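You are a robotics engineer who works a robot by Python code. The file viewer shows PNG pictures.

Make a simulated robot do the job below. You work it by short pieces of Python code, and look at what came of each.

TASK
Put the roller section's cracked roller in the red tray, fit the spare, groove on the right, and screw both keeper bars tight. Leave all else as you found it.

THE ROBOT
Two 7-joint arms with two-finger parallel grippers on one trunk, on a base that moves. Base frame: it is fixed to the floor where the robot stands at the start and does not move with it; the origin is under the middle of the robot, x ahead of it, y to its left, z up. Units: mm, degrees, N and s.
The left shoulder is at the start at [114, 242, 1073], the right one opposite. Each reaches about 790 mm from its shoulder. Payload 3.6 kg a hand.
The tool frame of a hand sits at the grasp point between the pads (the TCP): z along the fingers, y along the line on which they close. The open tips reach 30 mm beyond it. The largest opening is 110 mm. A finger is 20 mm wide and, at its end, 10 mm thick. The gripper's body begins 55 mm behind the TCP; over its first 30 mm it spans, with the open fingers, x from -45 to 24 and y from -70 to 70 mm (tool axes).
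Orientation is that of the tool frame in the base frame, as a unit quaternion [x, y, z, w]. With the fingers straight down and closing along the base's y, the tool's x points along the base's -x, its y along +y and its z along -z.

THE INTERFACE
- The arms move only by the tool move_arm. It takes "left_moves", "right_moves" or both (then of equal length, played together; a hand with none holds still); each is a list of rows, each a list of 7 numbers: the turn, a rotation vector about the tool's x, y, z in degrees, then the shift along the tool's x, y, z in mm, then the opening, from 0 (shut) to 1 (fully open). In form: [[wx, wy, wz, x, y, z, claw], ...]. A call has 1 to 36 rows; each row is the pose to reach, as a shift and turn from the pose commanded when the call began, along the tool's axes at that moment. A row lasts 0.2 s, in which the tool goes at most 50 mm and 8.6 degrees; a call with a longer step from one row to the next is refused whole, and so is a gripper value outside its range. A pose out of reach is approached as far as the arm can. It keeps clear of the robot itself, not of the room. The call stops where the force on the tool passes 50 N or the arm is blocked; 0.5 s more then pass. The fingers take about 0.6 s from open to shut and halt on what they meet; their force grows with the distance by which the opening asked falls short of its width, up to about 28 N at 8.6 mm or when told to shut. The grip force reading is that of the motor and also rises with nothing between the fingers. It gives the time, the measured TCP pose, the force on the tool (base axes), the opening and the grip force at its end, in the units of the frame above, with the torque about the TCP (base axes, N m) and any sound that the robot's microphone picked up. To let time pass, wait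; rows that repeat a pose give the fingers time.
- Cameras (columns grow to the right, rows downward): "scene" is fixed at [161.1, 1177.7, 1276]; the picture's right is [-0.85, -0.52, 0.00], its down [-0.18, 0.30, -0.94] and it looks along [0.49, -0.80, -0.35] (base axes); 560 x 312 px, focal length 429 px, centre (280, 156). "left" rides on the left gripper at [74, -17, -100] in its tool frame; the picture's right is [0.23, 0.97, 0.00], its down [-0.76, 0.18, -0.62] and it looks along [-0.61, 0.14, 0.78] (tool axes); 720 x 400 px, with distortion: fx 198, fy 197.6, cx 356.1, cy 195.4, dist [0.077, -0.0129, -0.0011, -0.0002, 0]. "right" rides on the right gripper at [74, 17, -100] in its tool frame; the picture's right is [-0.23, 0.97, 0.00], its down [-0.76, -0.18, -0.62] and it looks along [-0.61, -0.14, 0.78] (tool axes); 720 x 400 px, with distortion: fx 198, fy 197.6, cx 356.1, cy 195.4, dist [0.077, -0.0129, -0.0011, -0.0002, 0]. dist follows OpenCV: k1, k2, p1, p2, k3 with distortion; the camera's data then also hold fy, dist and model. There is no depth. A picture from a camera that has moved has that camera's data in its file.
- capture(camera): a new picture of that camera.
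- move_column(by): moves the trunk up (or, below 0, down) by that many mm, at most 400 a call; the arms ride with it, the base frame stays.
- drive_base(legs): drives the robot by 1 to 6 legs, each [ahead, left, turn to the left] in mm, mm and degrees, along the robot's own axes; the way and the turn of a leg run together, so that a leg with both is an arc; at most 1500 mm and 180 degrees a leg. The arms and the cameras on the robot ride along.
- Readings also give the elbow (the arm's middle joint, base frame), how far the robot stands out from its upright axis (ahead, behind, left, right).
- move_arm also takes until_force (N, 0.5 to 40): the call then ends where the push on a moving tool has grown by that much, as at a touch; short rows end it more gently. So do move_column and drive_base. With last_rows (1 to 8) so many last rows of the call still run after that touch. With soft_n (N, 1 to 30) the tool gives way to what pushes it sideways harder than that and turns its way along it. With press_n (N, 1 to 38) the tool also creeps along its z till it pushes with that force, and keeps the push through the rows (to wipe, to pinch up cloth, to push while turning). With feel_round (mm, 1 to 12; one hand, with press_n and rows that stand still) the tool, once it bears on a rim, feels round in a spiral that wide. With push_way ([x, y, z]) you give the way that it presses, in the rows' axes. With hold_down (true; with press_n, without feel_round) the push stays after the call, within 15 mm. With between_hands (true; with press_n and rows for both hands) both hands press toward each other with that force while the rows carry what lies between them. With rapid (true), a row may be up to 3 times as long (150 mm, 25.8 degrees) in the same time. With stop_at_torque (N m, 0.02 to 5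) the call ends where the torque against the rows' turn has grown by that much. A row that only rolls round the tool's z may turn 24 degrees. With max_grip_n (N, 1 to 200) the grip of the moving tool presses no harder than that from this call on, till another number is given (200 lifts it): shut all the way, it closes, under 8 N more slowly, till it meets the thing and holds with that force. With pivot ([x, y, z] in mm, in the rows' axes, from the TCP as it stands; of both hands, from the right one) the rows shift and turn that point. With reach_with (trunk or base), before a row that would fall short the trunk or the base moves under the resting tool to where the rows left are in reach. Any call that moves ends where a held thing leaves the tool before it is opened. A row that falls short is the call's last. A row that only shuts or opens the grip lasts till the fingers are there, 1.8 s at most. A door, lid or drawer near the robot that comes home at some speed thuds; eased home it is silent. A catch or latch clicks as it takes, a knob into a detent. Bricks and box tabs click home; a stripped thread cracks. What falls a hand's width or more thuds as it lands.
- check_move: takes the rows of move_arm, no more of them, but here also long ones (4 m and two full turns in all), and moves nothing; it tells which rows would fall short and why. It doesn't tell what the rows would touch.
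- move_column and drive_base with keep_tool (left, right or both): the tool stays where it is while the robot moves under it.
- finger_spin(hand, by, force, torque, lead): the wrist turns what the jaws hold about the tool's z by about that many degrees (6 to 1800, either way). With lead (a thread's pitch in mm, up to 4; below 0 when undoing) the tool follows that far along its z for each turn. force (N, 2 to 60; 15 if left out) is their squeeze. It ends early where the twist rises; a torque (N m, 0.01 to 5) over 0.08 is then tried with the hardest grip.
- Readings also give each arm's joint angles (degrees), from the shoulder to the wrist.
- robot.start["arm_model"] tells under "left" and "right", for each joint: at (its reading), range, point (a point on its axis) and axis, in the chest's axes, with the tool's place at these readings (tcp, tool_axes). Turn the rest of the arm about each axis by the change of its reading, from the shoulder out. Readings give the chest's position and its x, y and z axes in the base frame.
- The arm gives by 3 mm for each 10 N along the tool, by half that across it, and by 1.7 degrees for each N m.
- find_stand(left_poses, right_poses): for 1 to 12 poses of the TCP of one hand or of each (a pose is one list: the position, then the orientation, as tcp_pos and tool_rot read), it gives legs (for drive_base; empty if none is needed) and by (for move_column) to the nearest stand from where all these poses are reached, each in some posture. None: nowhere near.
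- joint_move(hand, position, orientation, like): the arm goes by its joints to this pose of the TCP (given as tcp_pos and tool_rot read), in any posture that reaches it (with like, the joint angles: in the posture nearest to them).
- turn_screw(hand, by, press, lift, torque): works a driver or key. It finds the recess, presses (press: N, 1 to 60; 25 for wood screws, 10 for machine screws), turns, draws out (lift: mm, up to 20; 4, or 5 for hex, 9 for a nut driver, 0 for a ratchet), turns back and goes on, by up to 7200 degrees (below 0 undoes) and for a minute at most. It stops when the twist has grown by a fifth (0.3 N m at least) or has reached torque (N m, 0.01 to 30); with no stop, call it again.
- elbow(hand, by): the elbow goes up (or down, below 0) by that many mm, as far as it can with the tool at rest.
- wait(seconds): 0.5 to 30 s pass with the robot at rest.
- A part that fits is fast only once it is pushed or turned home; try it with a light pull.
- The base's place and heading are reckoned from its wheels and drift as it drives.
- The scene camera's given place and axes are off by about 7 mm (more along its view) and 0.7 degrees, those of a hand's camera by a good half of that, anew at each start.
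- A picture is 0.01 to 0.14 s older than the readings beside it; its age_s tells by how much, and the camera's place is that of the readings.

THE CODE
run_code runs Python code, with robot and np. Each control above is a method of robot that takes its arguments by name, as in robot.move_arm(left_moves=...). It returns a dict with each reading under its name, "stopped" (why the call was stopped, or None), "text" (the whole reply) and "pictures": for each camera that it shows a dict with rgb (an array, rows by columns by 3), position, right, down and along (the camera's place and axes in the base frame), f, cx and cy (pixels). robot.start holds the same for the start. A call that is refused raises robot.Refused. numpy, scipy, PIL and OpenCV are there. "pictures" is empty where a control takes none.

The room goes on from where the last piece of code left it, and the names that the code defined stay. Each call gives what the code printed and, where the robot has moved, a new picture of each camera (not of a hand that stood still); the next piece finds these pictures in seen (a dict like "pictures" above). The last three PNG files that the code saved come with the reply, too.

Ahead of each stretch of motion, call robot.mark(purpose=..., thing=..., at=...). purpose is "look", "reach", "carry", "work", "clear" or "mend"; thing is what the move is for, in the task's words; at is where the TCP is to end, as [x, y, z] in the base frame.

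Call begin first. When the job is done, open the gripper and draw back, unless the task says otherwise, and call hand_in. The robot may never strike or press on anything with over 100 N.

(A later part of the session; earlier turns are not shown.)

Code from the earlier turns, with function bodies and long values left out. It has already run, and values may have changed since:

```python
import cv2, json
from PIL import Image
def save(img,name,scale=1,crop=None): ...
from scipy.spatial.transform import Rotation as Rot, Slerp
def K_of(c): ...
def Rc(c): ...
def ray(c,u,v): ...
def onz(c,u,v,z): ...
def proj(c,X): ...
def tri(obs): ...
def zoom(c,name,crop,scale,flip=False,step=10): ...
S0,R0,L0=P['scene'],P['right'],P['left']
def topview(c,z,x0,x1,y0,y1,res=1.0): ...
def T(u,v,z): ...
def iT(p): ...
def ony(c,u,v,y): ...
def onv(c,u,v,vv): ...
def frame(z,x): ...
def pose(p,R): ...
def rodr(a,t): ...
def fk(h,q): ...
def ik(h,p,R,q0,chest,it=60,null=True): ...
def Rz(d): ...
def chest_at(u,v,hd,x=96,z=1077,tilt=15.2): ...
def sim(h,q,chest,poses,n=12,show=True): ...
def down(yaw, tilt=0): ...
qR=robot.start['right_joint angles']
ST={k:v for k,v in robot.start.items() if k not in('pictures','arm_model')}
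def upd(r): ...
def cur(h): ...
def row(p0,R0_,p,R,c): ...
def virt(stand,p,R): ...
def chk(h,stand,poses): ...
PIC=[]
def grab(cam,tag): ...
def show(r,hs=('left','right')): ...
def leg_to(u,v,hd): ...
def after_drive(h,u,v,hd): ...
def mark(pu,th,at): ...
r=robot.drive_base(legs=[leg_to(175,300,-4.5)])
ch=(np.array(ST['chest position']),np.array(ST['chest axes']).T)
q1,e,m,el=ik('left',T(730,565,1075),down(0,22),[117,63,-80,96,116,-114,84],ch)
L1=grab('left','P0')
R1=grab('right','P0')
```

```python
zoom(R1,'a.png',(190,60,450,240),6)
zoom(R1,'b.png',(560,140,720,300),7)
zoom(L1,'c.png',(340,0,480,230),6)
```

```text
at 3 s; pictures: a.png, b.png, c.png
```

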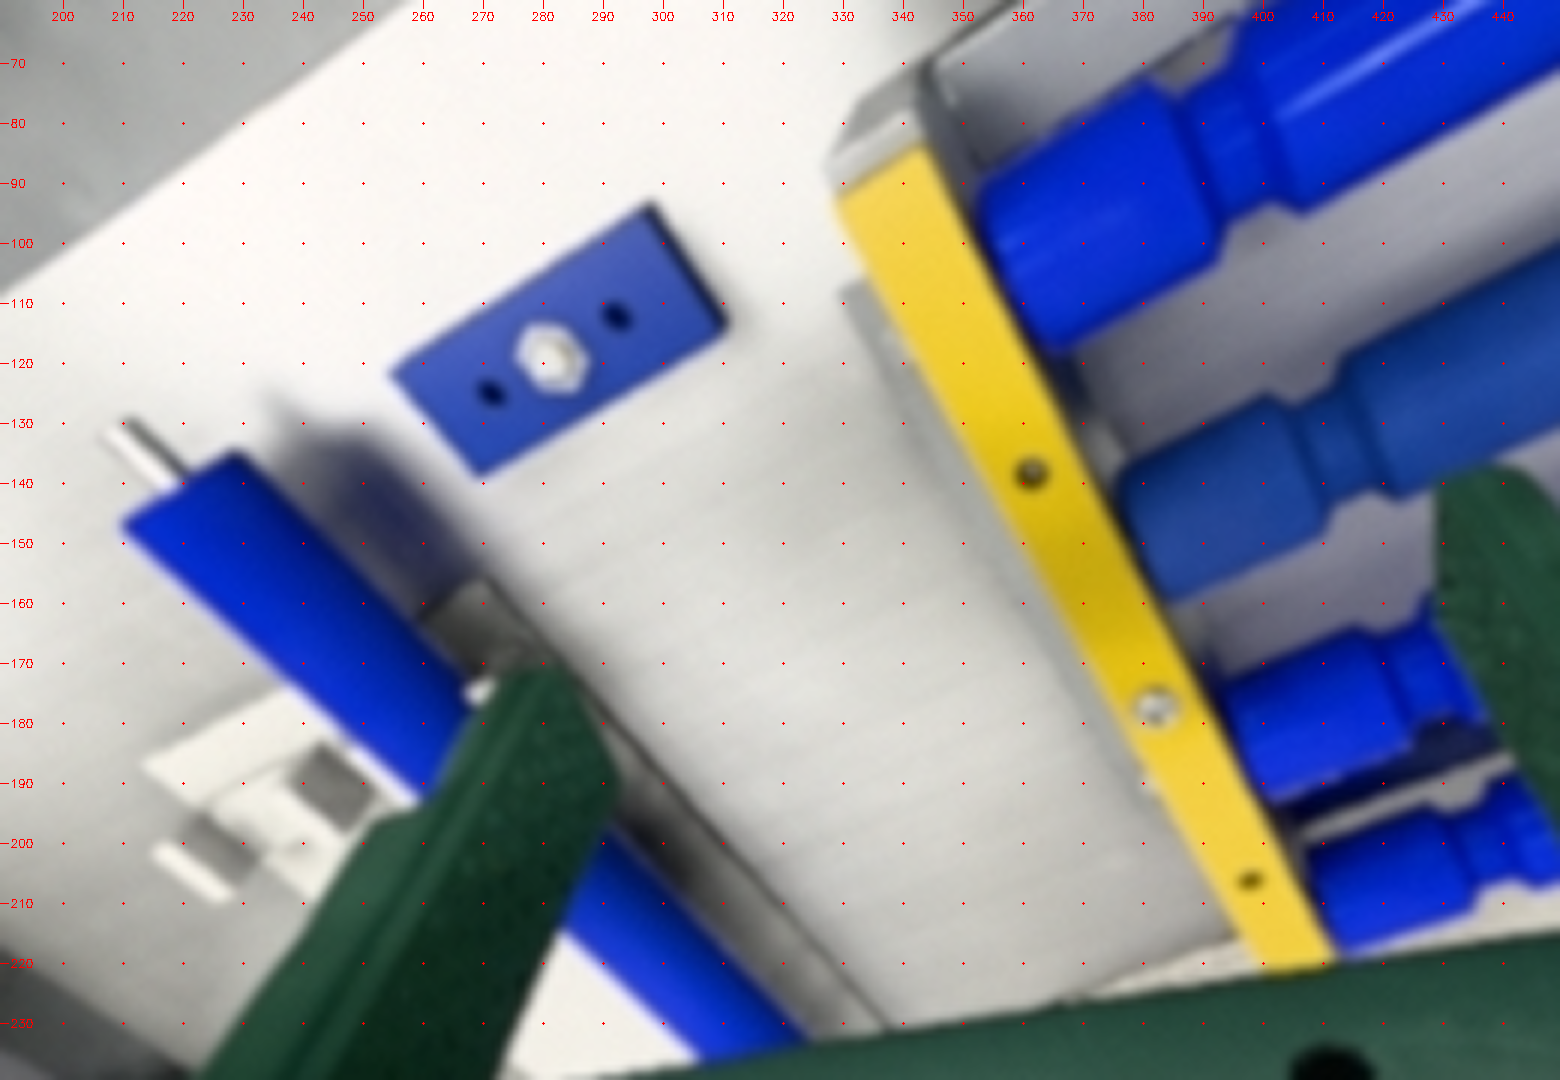

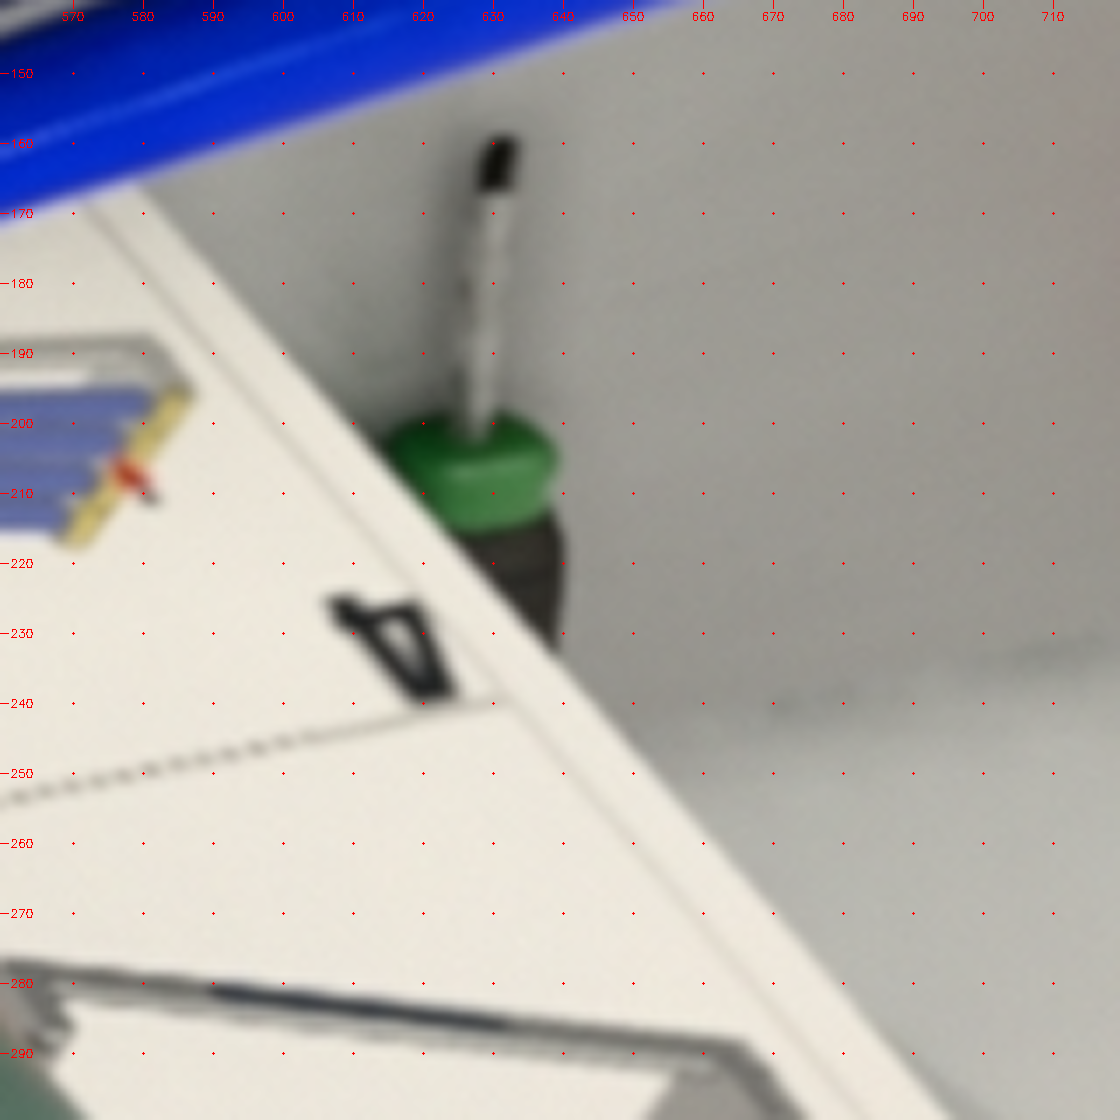

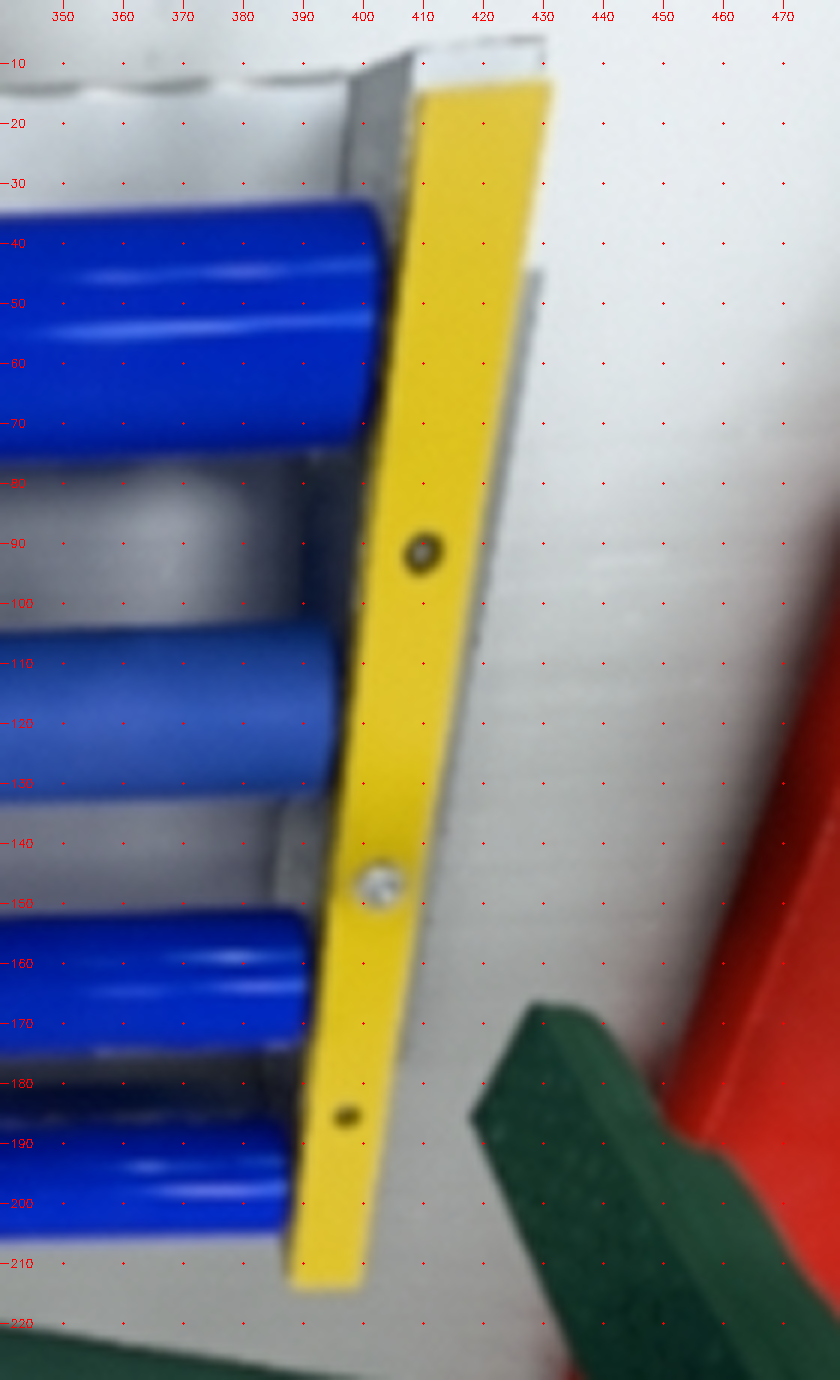

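```python
def tT(obs):
    X,e=tri(obs);return iT(X).round(1),e
print('bit',tT([(S0,140,228.6),(R1,630.3,167)]))
print('hfront',tT([(S0,102.3,220.3),(R1,627.7,202)]))
print('card line',tT([(S0,162.5,155),(R1,632,240)]))
print('Lscrew',tT([(S0,212.7,243.5),(L1,402.7,147)]),tT([(L0,520,249.7),(L1,402.7,147)]))
print('Rscrew',tT([(R1,382,177.3),(L1,27,154)]),tT([(R0,593.8,204),(R1,382,177.3)]))
mark('reach','screwdriver',T(980,556,875))
pp=pose(T(780,565,1060),down(0,22))
r=robot.joint_move(hand='left',position=pp[:3],orientation=pp[3:],like=[125,72,-82,110,130,-124,93]);show(r)
L2=grab('left','P')
```

```text
bit (array([884.8, 546.4, 852.5]), [0.3, 0.3])
hfront (array([969. , 553.7, 858.2]), [0.8, 0.8])
card line (array([884.7, 453.7, 971.8]), [0.0, 0.0])
Lscrew (array([657.7, 655.4, 933.1]), [1.5, 1.5]) (array([659.8, 657.2, 924.6]), [0.3, 0.3])
Rscrew (array([659.1, 191.5, 930.3]), [1.0, 1.0]) (array([659.8, 191.1, 927.9]), [0.2, 0.2])
t 5.8 stopped: None
  left uvz [ 781.4  565.5 1058.6] z [ 0.377  0.001 -0.926] x [-0.926 -0.    -0.377] F [-0.9 -0.4  0.9] Tq [0.02, 0.01, 0.0] w 110.2 g 0.0 q [123.8, 73.0, -80.8, 107.9, 129.6, -123.7, 91.1]
  right uvz [ 574.8  196.7 1061.7] z [-0.002  0.    -1.   ] x [-0.967  0.256  0.002] F [0.6 0.5 0.5] Tq [-0.03, 0.02, 0.01] w 110.1 g 0.0 q [135.9, 13.3, -89.3, 101.7, -95.5, 111.6, -127.4]
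   ['robot x, y, heading: [114.4, 329.3, -4.0]', 'chest position: [213.2, 320.7, 1076.1]']
at 6 s; pictures: scene, left
```

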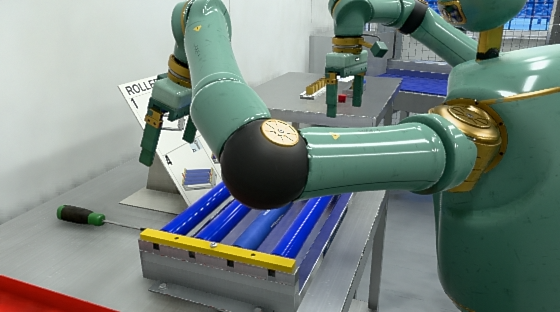

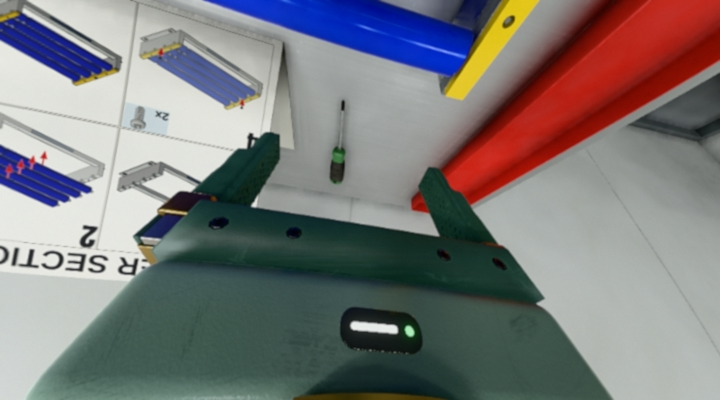

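```python
zoom(L2,'a.png',(300,90,380,195),10)
save(L2['rgb'][::-1,::-1],'b.png',4,(420,110,720,400))
```

```text
at 6 s; pictures: a.png, b.png
```

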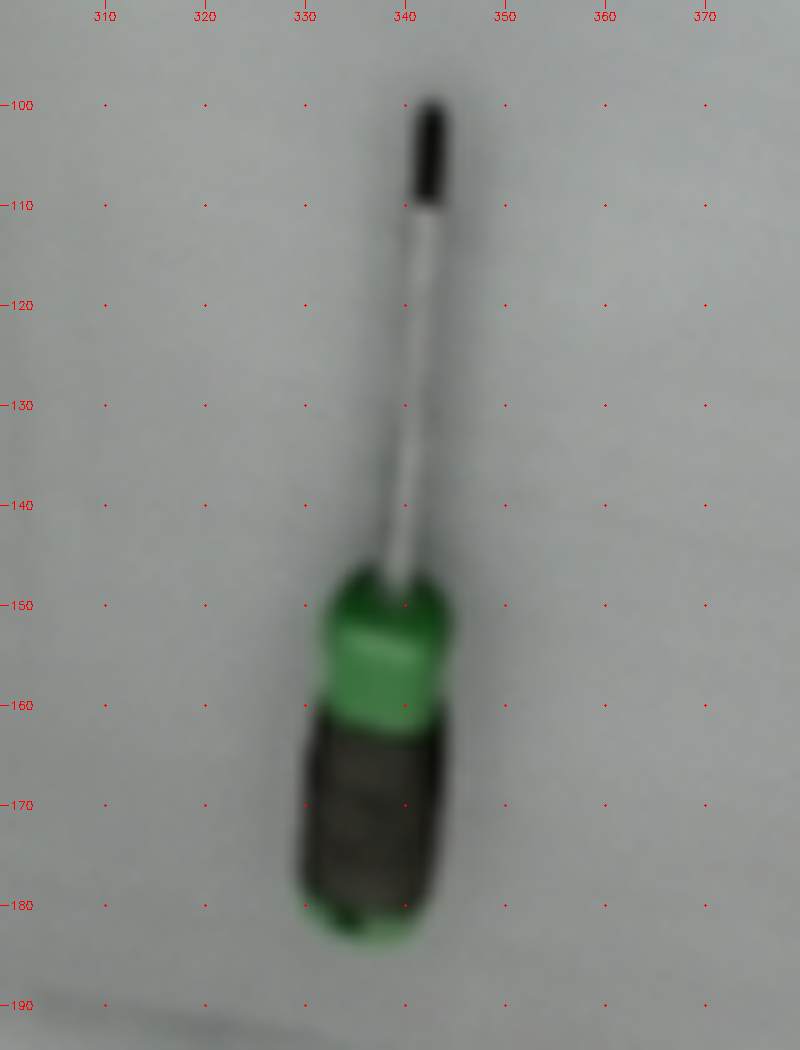

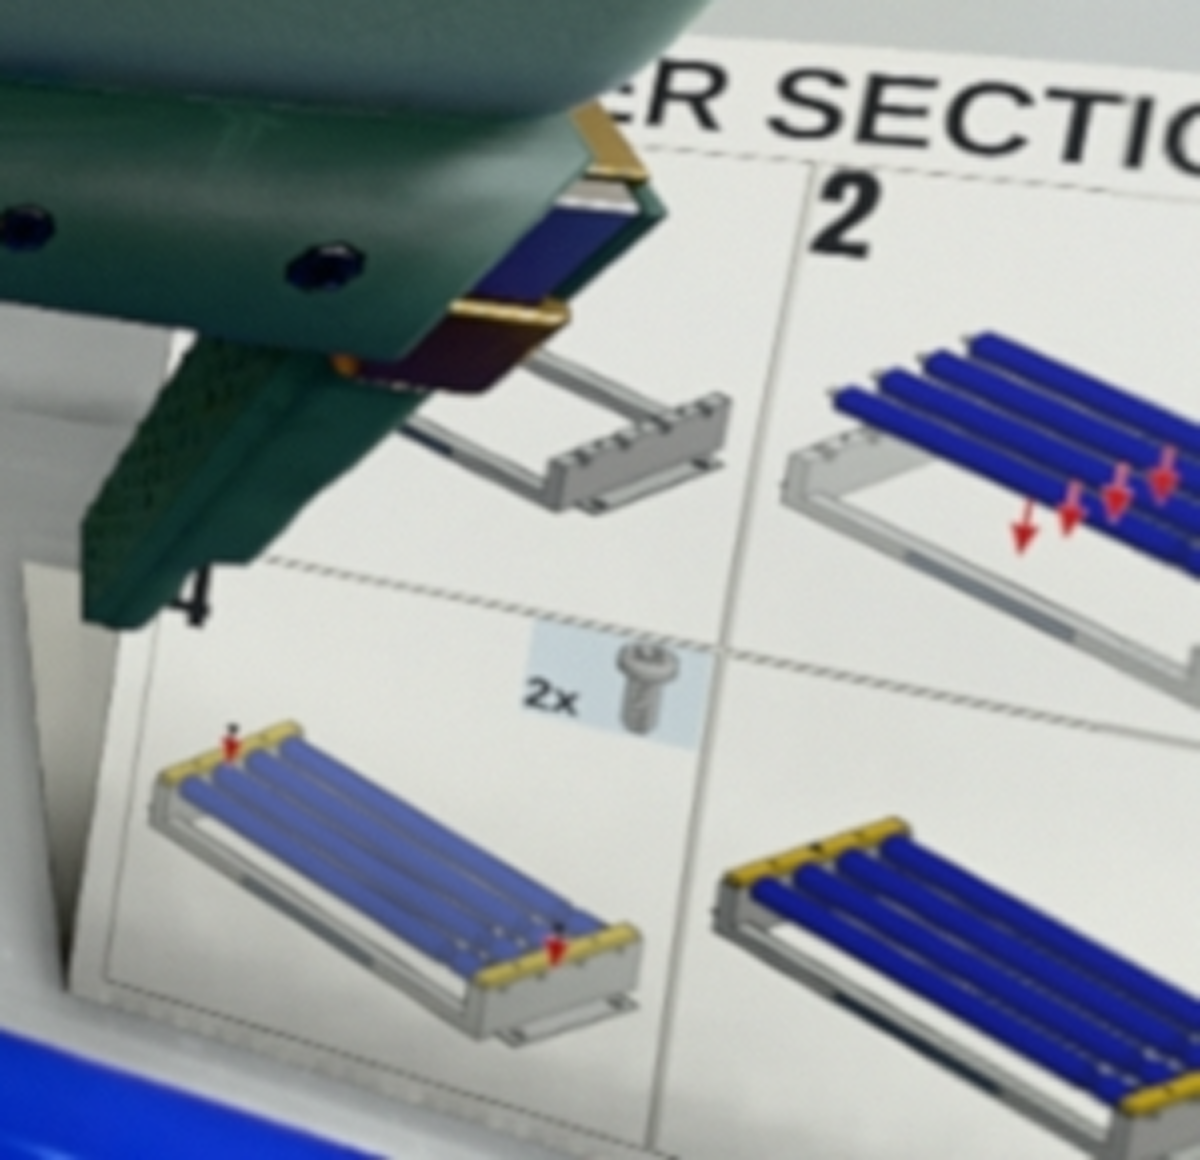

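```python
print('tip',tT([(L2,342.8,99.5),(R1,631.3,158.7)]))
print('bit',tT([(S0,140,228.6),(R1,630.3,167),(L2,342.1,109.5)]))
print('hfront',tT([(S0,102.3,220.3),(R1,627.7,202),(L2,338.9,149.5)]))
print('hend',tT([(S0,58,211.5),(L2,335.7,181)]))
CL={'left':1.0,'right':1.0}
def path(h,wps,speed=32,rs=6.5,rnd=40,n=None,start=None):
    """wps: list of (p,R,claw or None). Smooth path with rounded corners; returns absolute poses."""
    p0,R0_=start if start is not None else cur(h)
    Ps=[p0];Rs=[R0_];Cs=[CL[h]]
    for w in wps:
        Ps.append(np.array(w[0],float));Rs.append(Rs[-1] if w[1] is None else w[1]);Cs.append(Cs[-1] if len(w)<3 or w[2] is None else w[2])
    Ps=np.array(Ps);rots=Rot.from_matrix(Rs)
    seg=[max(np.linalg.norm(Ps[i+1]-Ps[i])/speed,np.degrees((rots[i].inv()*rots[i+1]).magnitude())/rs,0.05) for i in range(len(wps))]
    t=np.r_[0,np.cumsum(seg)];sl=Slerp(t,rots)
    def lin(x): return np.array([np.interp(x,t,Ps[:,k]) for k in range(3)])
    def at(x):
        p=lin(x)
        for i in range(1,len(t)-1):
            w=min(rnd/speed,seg[i-1]/2,seg[i]/2)
            if w>0 and abs(x-t[i])<w:
                s=(x-t[i]+w)/(2*w);p=(1-s)**2*lin(t[i]-w)+2*s*(1-s)*Ps[i]+s*s*lin(t[i]+w)
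        return p,sl(min(x,t[-1])).as_matrix(),float(np.interp(x,t,Cs))
    if n is None: n=min(36,int(np.ceil(t[-1]+1.2)))
    w=np.ones(n)
    if n>=3: w[0]=0.5;w[-1]=0.35
    xs=np.cumsum(w)/w.sum()*t[-1]
    return [at(x) for x in xs]
def rows_of(h,ps):
    p0,R0_=cur(h); return [row(p0,R0_,p,R,c) for p,R,c in ps]
def go(h,wps,speed=32,rs=6.5,rnd=40,extra=None,check=True,quiet=False,n=None,**kw):
    ps=path(h,wps,speed,rs,rnd,n)
    for c in (extra or []): ps.append((ps[-1][0],ps[-1][1],c))
    rows=rows_of(h,ps)
    if check:
        t=robot.check_move(**{h+'_moves':rows})['text']
        if 'every row is in reach' not in t: print('NOT RUN:',t); raise RuntimeError('reach')
    r=robot.move_arm(**{h+'_moves':rows},**kw);CL[h]=ps[-1][2]
    upd(r) if quiet else show(r,(h,))
    return r
def go2(wl,wr,speed=32,rs=6.5,rnd=40,**kw):
    n=max(len(path('left',wl,speed,rs,rnd)),len(path('right',wr,speed,rs,rnd)))
    pl=path('left',wl,speed,rs,rnd,n);pr=path('right',wr,speed,rs,rnd,n)
    a=dict(left_moves=rows_of('left',pl),right_moves=rows_of('right',pr))
    t=robot.check_move(**a)['text']
    if 'every row is in reach' not in t: print('NOT RUN:',t); raise RuntimeError('reach')
    r=robot.move_arm(**a,**kw);CL['left']=pl[-1][2];CL['right']=pr[-1][2];show(r);return r
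go('left',[(T(900,555,1000),down(4,22),0.7),(T(962,553,935),down(5,22),0.55)])
L3=grab('left','P')
zoom(L3,'a.png',(270,0,430,210),5)
```

```text
tip (array([868.6, 545. , 851.9]), [1.1, 1.1])
bit (array([885.2, 546.2, 852.6]), [0.7, 0.2, 0.8])
hfront (array([969.4, 553.5, 858.4]), [1.3, 0.4, 1.0])
hend (array([1076.7,  560.4,  861.1]), [1.3, 1.3])
t 8.6 stopped: None
  left uvz [960.7 552.4 935.5] z [ 0.373  0.029 -0.927] x [-0.924 -0.079 -0.374] F [ 0.5 -0.4  1. ] Tq [-0.04, 0.02, 0.0] w 62.1 g 0.1 q [103.4, 48.6, -77.9, 62.3, 101.3, -96.2, 62.1]
   ["left joints allow a turn about the tool's z of: [230.0, -110.0]", 'robot x, y, heading: [114.4, 329.3, -4.0]', 'chest position: [213.5, 320.6, 1076.1]']
at 9 s; pictures: scene, left, a.png
```

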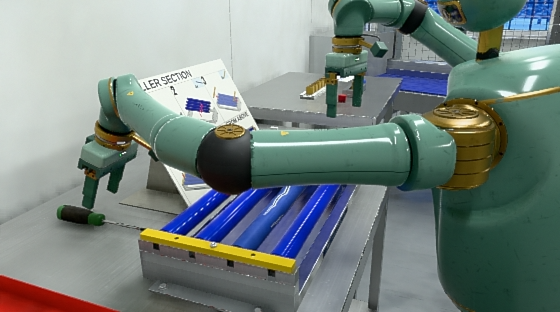

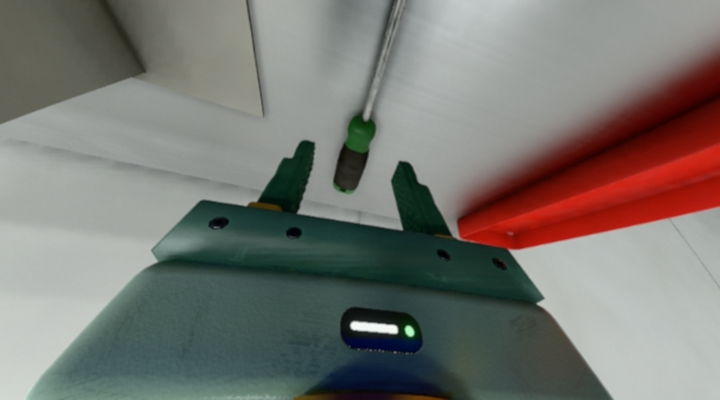

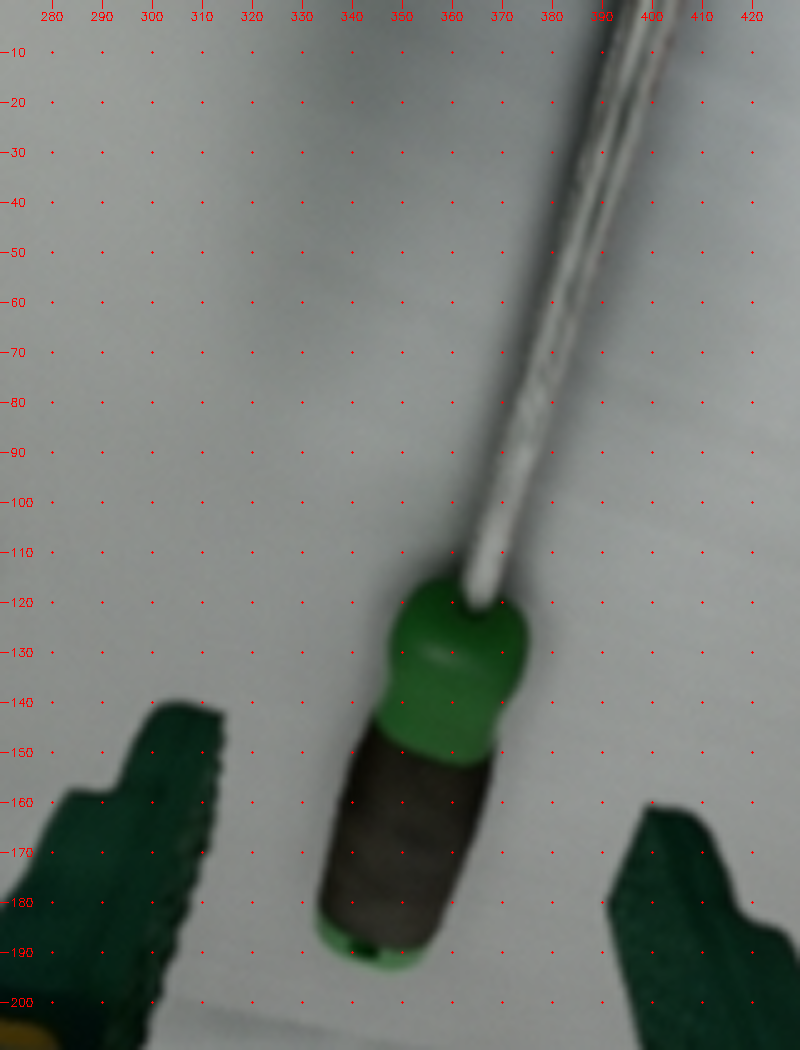

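```python
def toolpt(c,x): p,R=c['pose'];return p+np.array(x,float)@R.T
for c,w in ((L1,110.2),(L3,62.1),(R1,110.1)):
    print(proj(c,toolpt(c,[[10,-w/2,30],[-10,-w/2,30],[10,w/2,30],[-10,w/2,30]])).round(1).tolist())
print('hfront',tT([(S0,102.3,220.3),(R1,627.7,202),(L2,338.9,149.5),(L3,365.3,119)]),tT([(L2,338.9,149.5),(L3,365.3,119)]))
print('shaft',iT(onz(L3,400,0,853)),'end',iT(onz(L3,345,185,861)))
print('foot corner',tT([(S0,118.5,203),(L3,263,116),(L2,294,149)]))
# side profile from the scene camera
A=T(969.4,553.5,858.4);dd=T(1076.7,561.5,862)-T(885.2,546.2,852.6);dd/=np.linalg.norm(dd)
nn=np.cross(dd,A-S0['position']);nn/=np.linalg.norm(nn)
if nn[2]<0:nn=-nn
def strip(c,A,dd,nn,s0,s1,hw,res=0.15):
    ss=np.arange(s0,s1,res);ts=np.arange(hw,-hw,-res)
    G=A+ss[None,:,None]*dd+ts[:,None,None]*nn
    uv=proj(c,G.reshape(-1,3)).reshape(len(ts),len(ss),2).astype('f4')
    im=cv2.remap(np.array(c['rgb']),uv[...,0],uv[...,1],cv2.INTER_CUBIC)
    for s in range(int(s0//10+1)*10,int(s1),10):
        X=int((s-s0)/res);cv2.putText(im,str(s),(X-10,12),0,0.4,(255,0,0),1)
        for t in range(-int(hw//5)*5,int(hw),5): cv2.circle(im,(X,int((hw-t)/res)),2 if t==0 else 1,(255,0,0),-1)
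    return im
Image.fromarray(strip(S0,A,dd,nn,-105,120,30)).save('a.png')
S1=grab('scene','P');zoom(S1,'b.png',(50,110,170,230),8)
print(iT(dd))
```

```text
[[278.9, 136.1], [279.4, 162.1], [431.0, 168.6], [419.5, 189.5]]
[[315.9, 144.2], [313.3, 168.6], [400.3, 162.3], [391.1, 183.9]]
[[284.8, 169.8], [295.7, 190.1], [433.3, 138.1], [432.9, 163.4]]
hfront (array([969. , 554.2, 858.7]), [1.3, 0.7, 1.4, 1.7]) (array([961.4, 553.5, 867.5]), [0.7, 0.7])
shaft [896.88  549.762 853.   ] end [1073.917  564.626  861.   ]
foot corner (array([1008.4,  465. ,  848. ]), [2.6, 2.5, 1.7])
[0.996 0.08  0.049]
at 9 s; pictures: a.png, b.png
```

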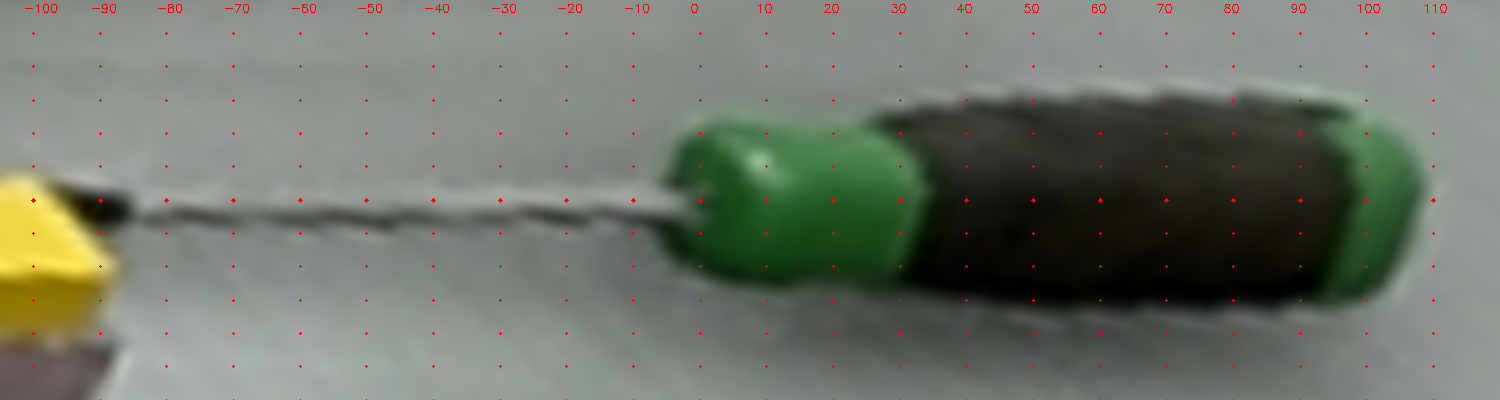

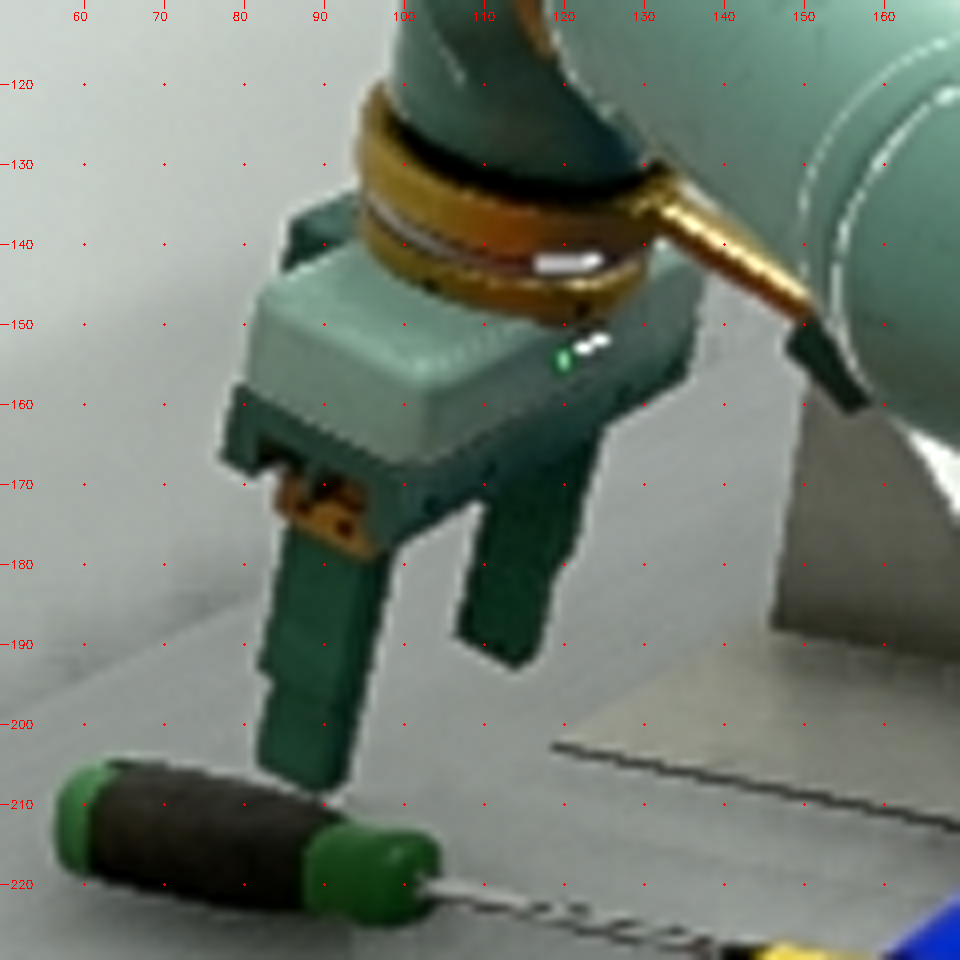

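```python
w=62.1
print(proj(S1,toolpt(L3,[[10,-w/2,30],[-10,-w/2,30],[10,w/2,30],[10,w/2+10,30],[-10,w/2+10,30]])).round(1).tolist())
def overlay(c,name,crop,scale,pts=None,lines=None,step=10):
    zoom(c,name,crop,scale,step=step);im=np.array(Image.open(name));x0,y0=crop[:2]
    f=lambda X:((proj(c,X)-[x0,y0]+0.5)*scale)
    for l in lines or []:
        cv2.polylines(im,[np.round(f(l)*16).astype(np.int32)],False,(255,0,255),1,cv2.LINE_AA,4)
    if pts is not None:
        for q in f(pts): cv2.drawMarker(im,(int(round(q[0])),int(round(q[1]))),(0,255,255),cv2.MARKER_CROSS,10,1)
    Image.fromarray(im).save(name)
def fingers(pz,w):
    p,R=pz;L=[]
    for s in(1,-1):
        y=s*w/2;L.append(p+np.array([[10,y,-30],[10,y,30],[-10,y,30],[-10,y,-30]])@R.T);L.append(p+np.array([[10,y,30],[10,y+10*s,30],[-10,y+10*s,30],[-10,y,30]])@R.T)
    return L
overlay(S1,'a.png',(60,160,140,230),14,lines=fingers(cur('left'),w))
overlay(L3,'b.png',(270,120,430,230),9,lines=fingers(cur('left'),w))
```

```text
[[111.8, 192.7], [103.3, 188.3], [90.9, 206.6], [87.3, 209.0], [78.2, 204.1]]
at 9 s; pictures: a.png, b.png
```

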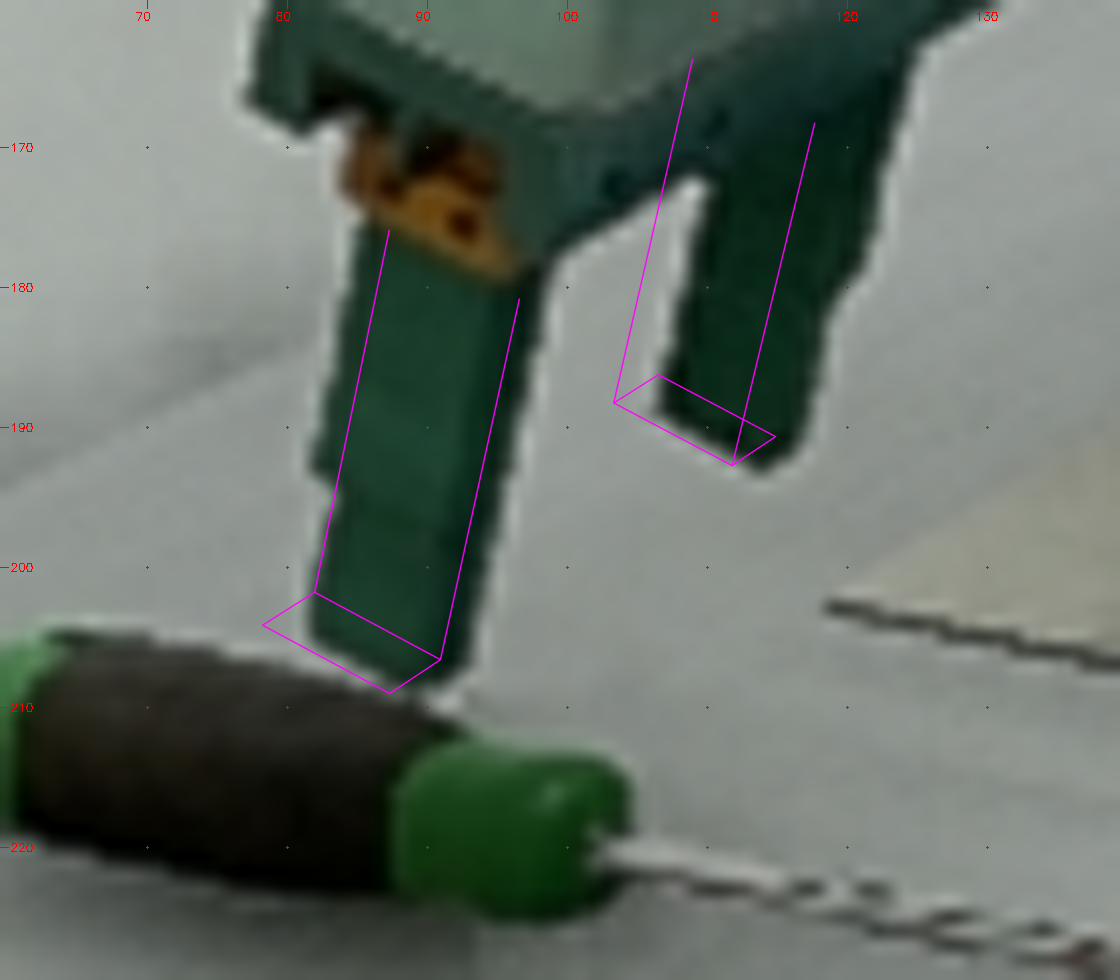

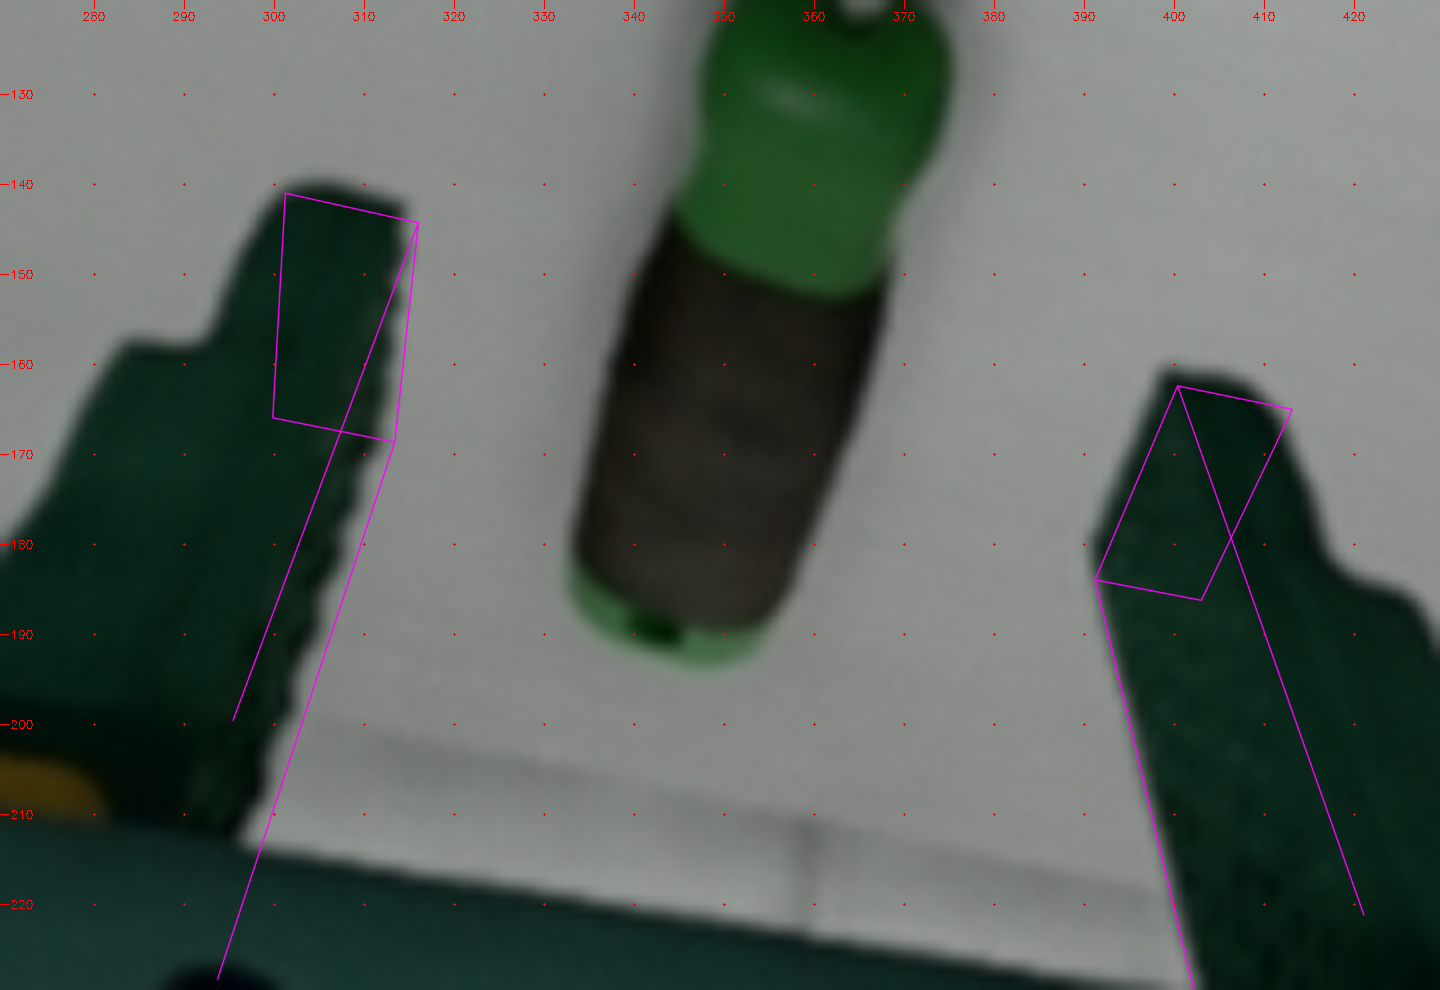

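```python
HF,e=tri([(S0,99.9,219.9),(L3,366.3,120.8)]);print(iT(HF),e)
dd=T(0.996,0.083,0.045);dd/=np.linalg.norm(dd)
Rg=down(4.8,21)
C=HF+17*dd
Pg=C-22*Rg[:,2];print(iT(Pg))
mark('reach','screwdriver',Pg)
go('left',[(Pg+T(-3,0,22),Rg,0.45),(Pg+T(0,0,2),Rg,0.42)],speed=20,rnd=15)
L4=grab('left','P');S2=grab('scene','P')
zoom(S2,'a.png',(50,170,150,240),12)
```

```text
[970.211 557.326 859.6  ] [0.5, 0.5]
[979.278 558.076 880.903]
t 10.1 stopped: None
  left uvz [977.7 558.5 882.9] z [ 0.354  0.034 -0.935] x [-0.931 -0.08  -0.356] F [0.1 0.6 0.4] Tq [0.01, -0.01, 0.01] w 46.2 g 0.0 q [98.4, 44.1, -77.2, 52.1, 97.5, -89.0, 54.0]
   ["left joints allow a turn about the tool's z of: [220.0, -120.0]", 'robot x, y, heading: [114.4, 329.3, -4.0]', 'chest position: [213.4, 320.7, 1076.1]']
at 10 s; pictures: scene, left, a.png
```

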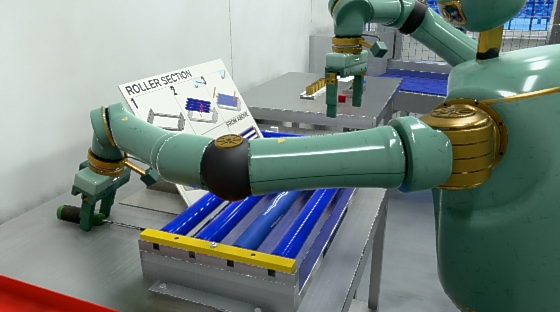

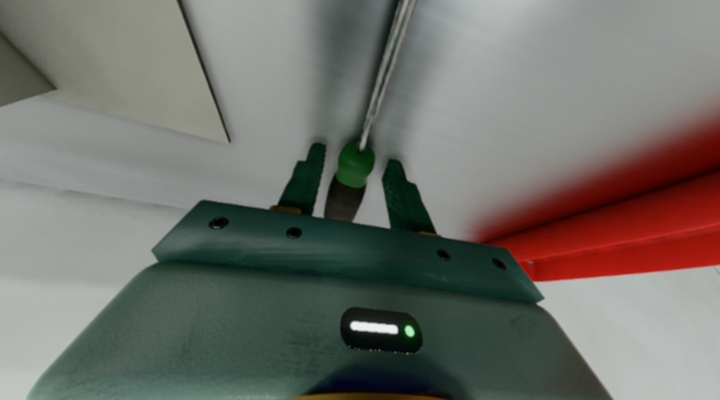

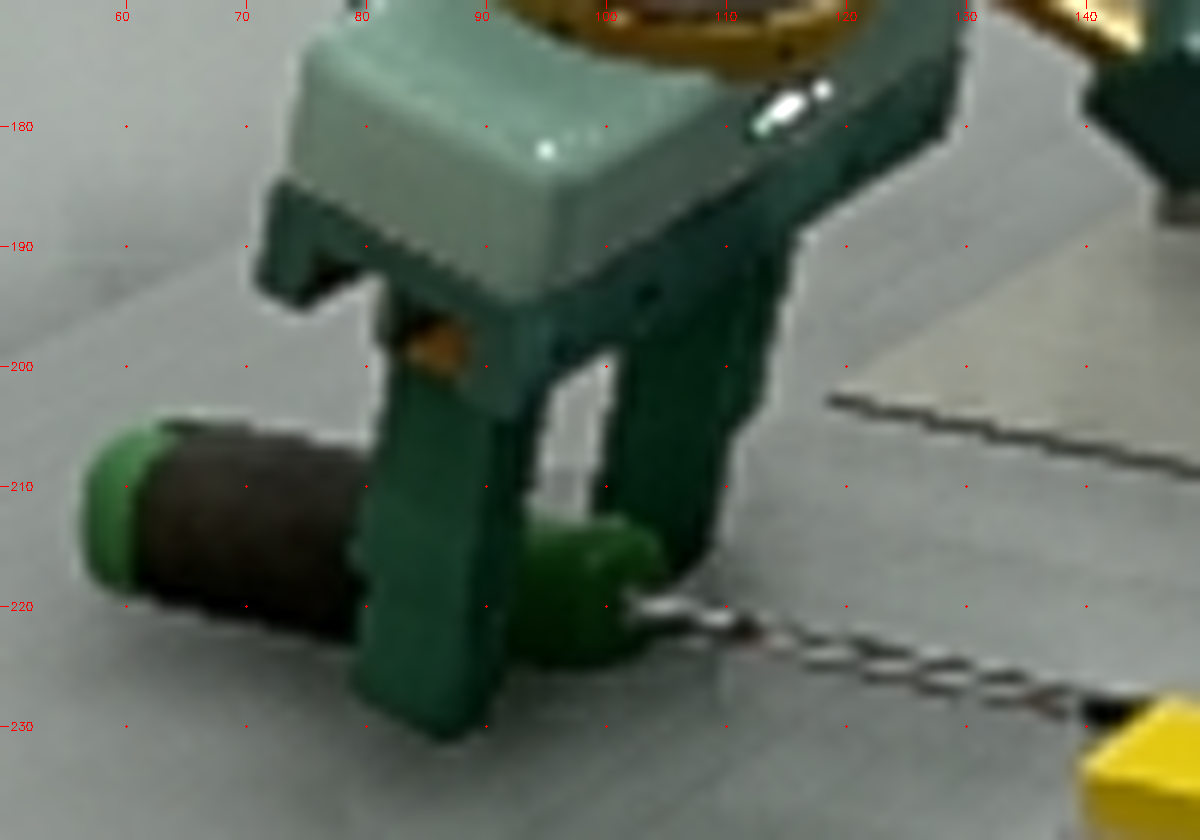

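```python
print(tT([(S0,99.9,219.9),(L3,366.3,120.8),(L4,363,150)]))
print('foot',tT([(L4,231,144),(L3,264,117.8),(L2,295,150.8)]))
p,R=cur('left')
go('left',[(p+T(1,0,-3),R,0.36)],extra=[0,0])
DRV_PICK=cur('left');DRV_BASE=list(ST['robot x, y, heading'])
L5=grab('left','P')
mark('carry','screwdriver',T(620,290,1130))
p,R=cur('left')
go('left',[(p+T(-3,0,75),R),(p+T(-70,0,150),R)],speed=28)
L6=grab('left','P');S3=grab('scene','P')
zoom(S3,'a.png',(50,90,230,200),8)
```

```text
(array([969.6, 557.6, 859.6]), [0.9, 0.6, 0.9])
foot (array([1018.1,  465. ,  843.7]), [0.5, 1.1, 1.6])
t 11.5 stopped: None
  left uvz [980.9 556.6 881. ] z [ 0.354  0.03  -0.935] x [-0.932 -0.078 -0.355] F [-0.7 -0.7  3.7] Tq [-0.05, 0.01, -0.03] w 26.6 g 28.3 q [98.2, 43.8, -77.0, 51.4, 97.5, -88.6, 53.5]
   ["left joints allow a turn about the tool's z of: [220.0, -120.0]", 'robot x, y, heading: [114.4, 329.3, -4.0]', 'chest position: [213.0, 320.3, 1076.1]']
t 13.5 stopped: None
  left uvz [ 910.3  557.2 1030.5] z [ 0.354  0.034 -0.935] x [-0.931 -0.078 -0.356] F [ 1.2 -0.4 -1.2] Tq [-0.02, 0.01, -0.02] w 26.6 g 27.7 q [114.0, 54.5, -77.7, 74.2, 114.4, -114.9, 75.1]
   ["left joints allow a turn about the tool's z of: [260.0, -100.0]", 'robot x, y, heading: [114.4, 329.3, -4.0]', 'chest position: [213.2, 320.7, 1076.8]']
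at 14 s; pictures: scene, left, a.png
```

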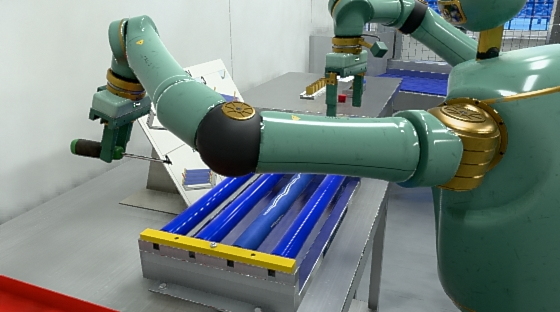

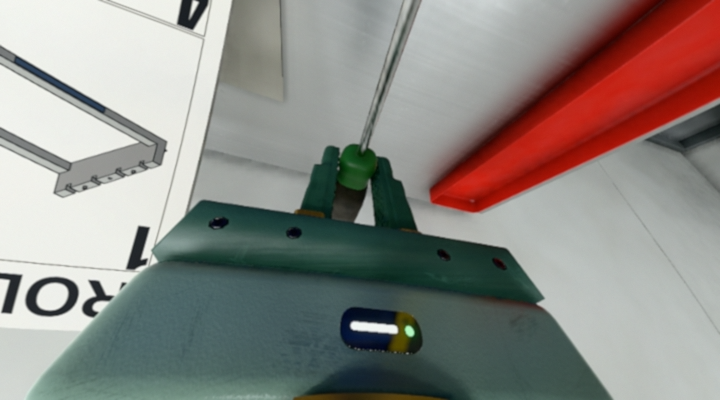

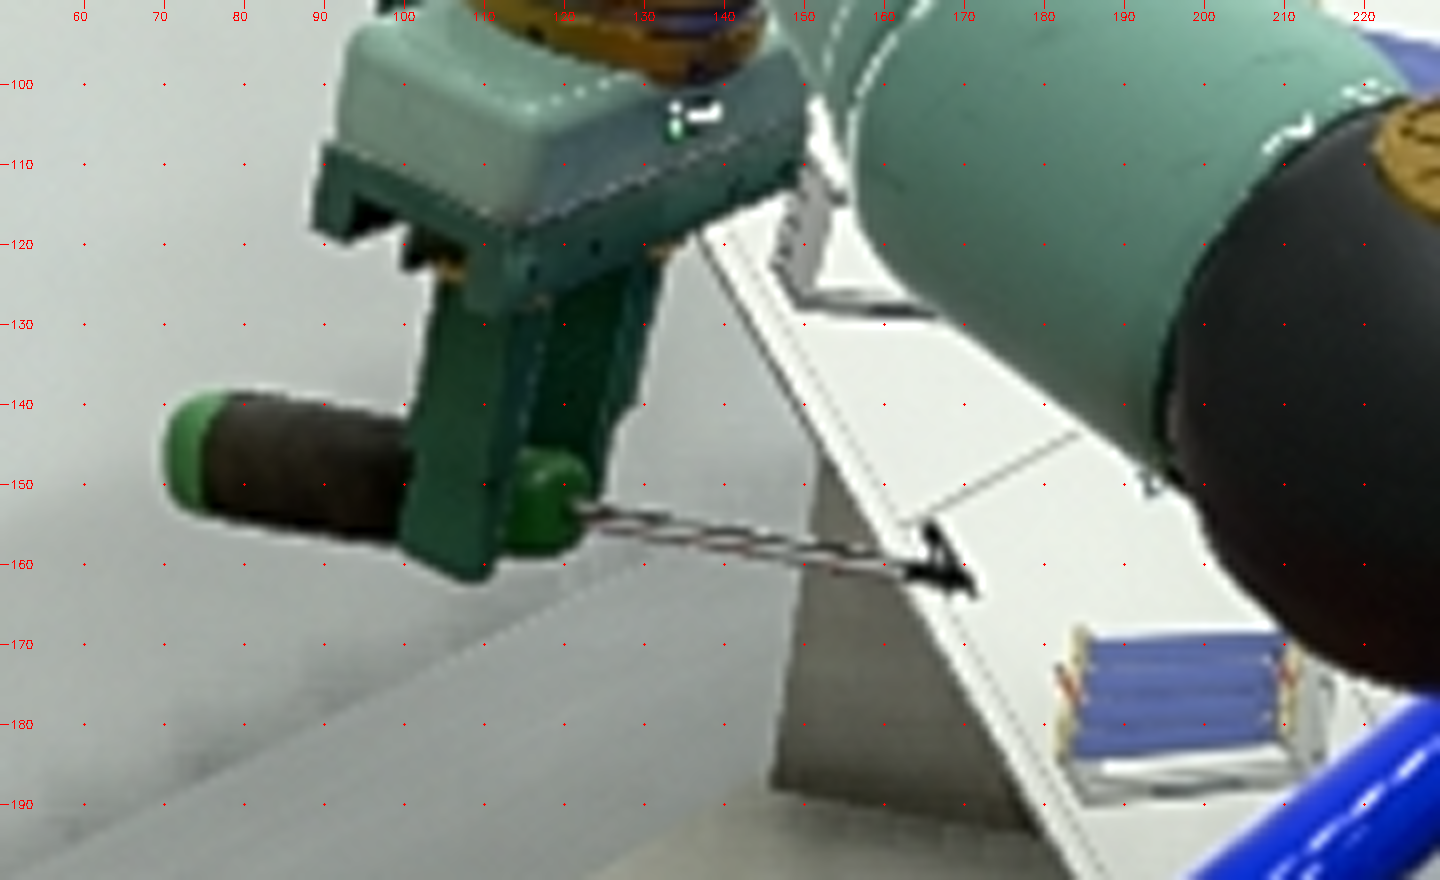

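```python
def onplane(c,u,v,p,n):
    o,r=ray(c,u,v);return o+r*((p-o)@n)/(r@n)
p,R=cur('left')
loc=lambda X:R.T@(X-p)
pts=[loc(onplane(S3,u-2.3,v-0.3,p,R[:,1])) for u,v in[(71.5,145.8),(85,147.3),(121,153.3),(162.5,160.7)]]
print(np.array(pts))
print(loc(tri([(S3,121-2.3,153),(L6,364,152.5)])[0]))
print('from table',DRV_PICK[1].T@(HF-DRV_PICK[0]),DRV_PICK[1].T@(-dd))
dl=pts[3]-pts[1];dl/=np.linalg.norm(dl);print(dl)
hfl=pts[2]
overlay(S3,'a.png',(50,120,190,180),11,lines=fingers(cur('left'),26.6)+[p+np.array([hfl-105*dl,hfl+100*dl])@R.T])
overlay(L6,'b.png',(300,0,440,230),5,lines=fingers(cur('left'),26.6)+[p+np.array([hfl+s*dl for s in range(-105,100,5)])@R.T])
```

```text
[[-84.16    0.     50.243]
 [-56.332  -0.     39.713]
 [ 16.155   0.     16.43 ]
 [ 95.902   0.     -8.217]]
[18.133  2.15  15.256]
from table [17.455  1.642 16.26 ] [ 0.95   0.001 -0.313]
[ 0.954  0.    -0.3  ]
at 14 s; pictures: a.png, b.png
```

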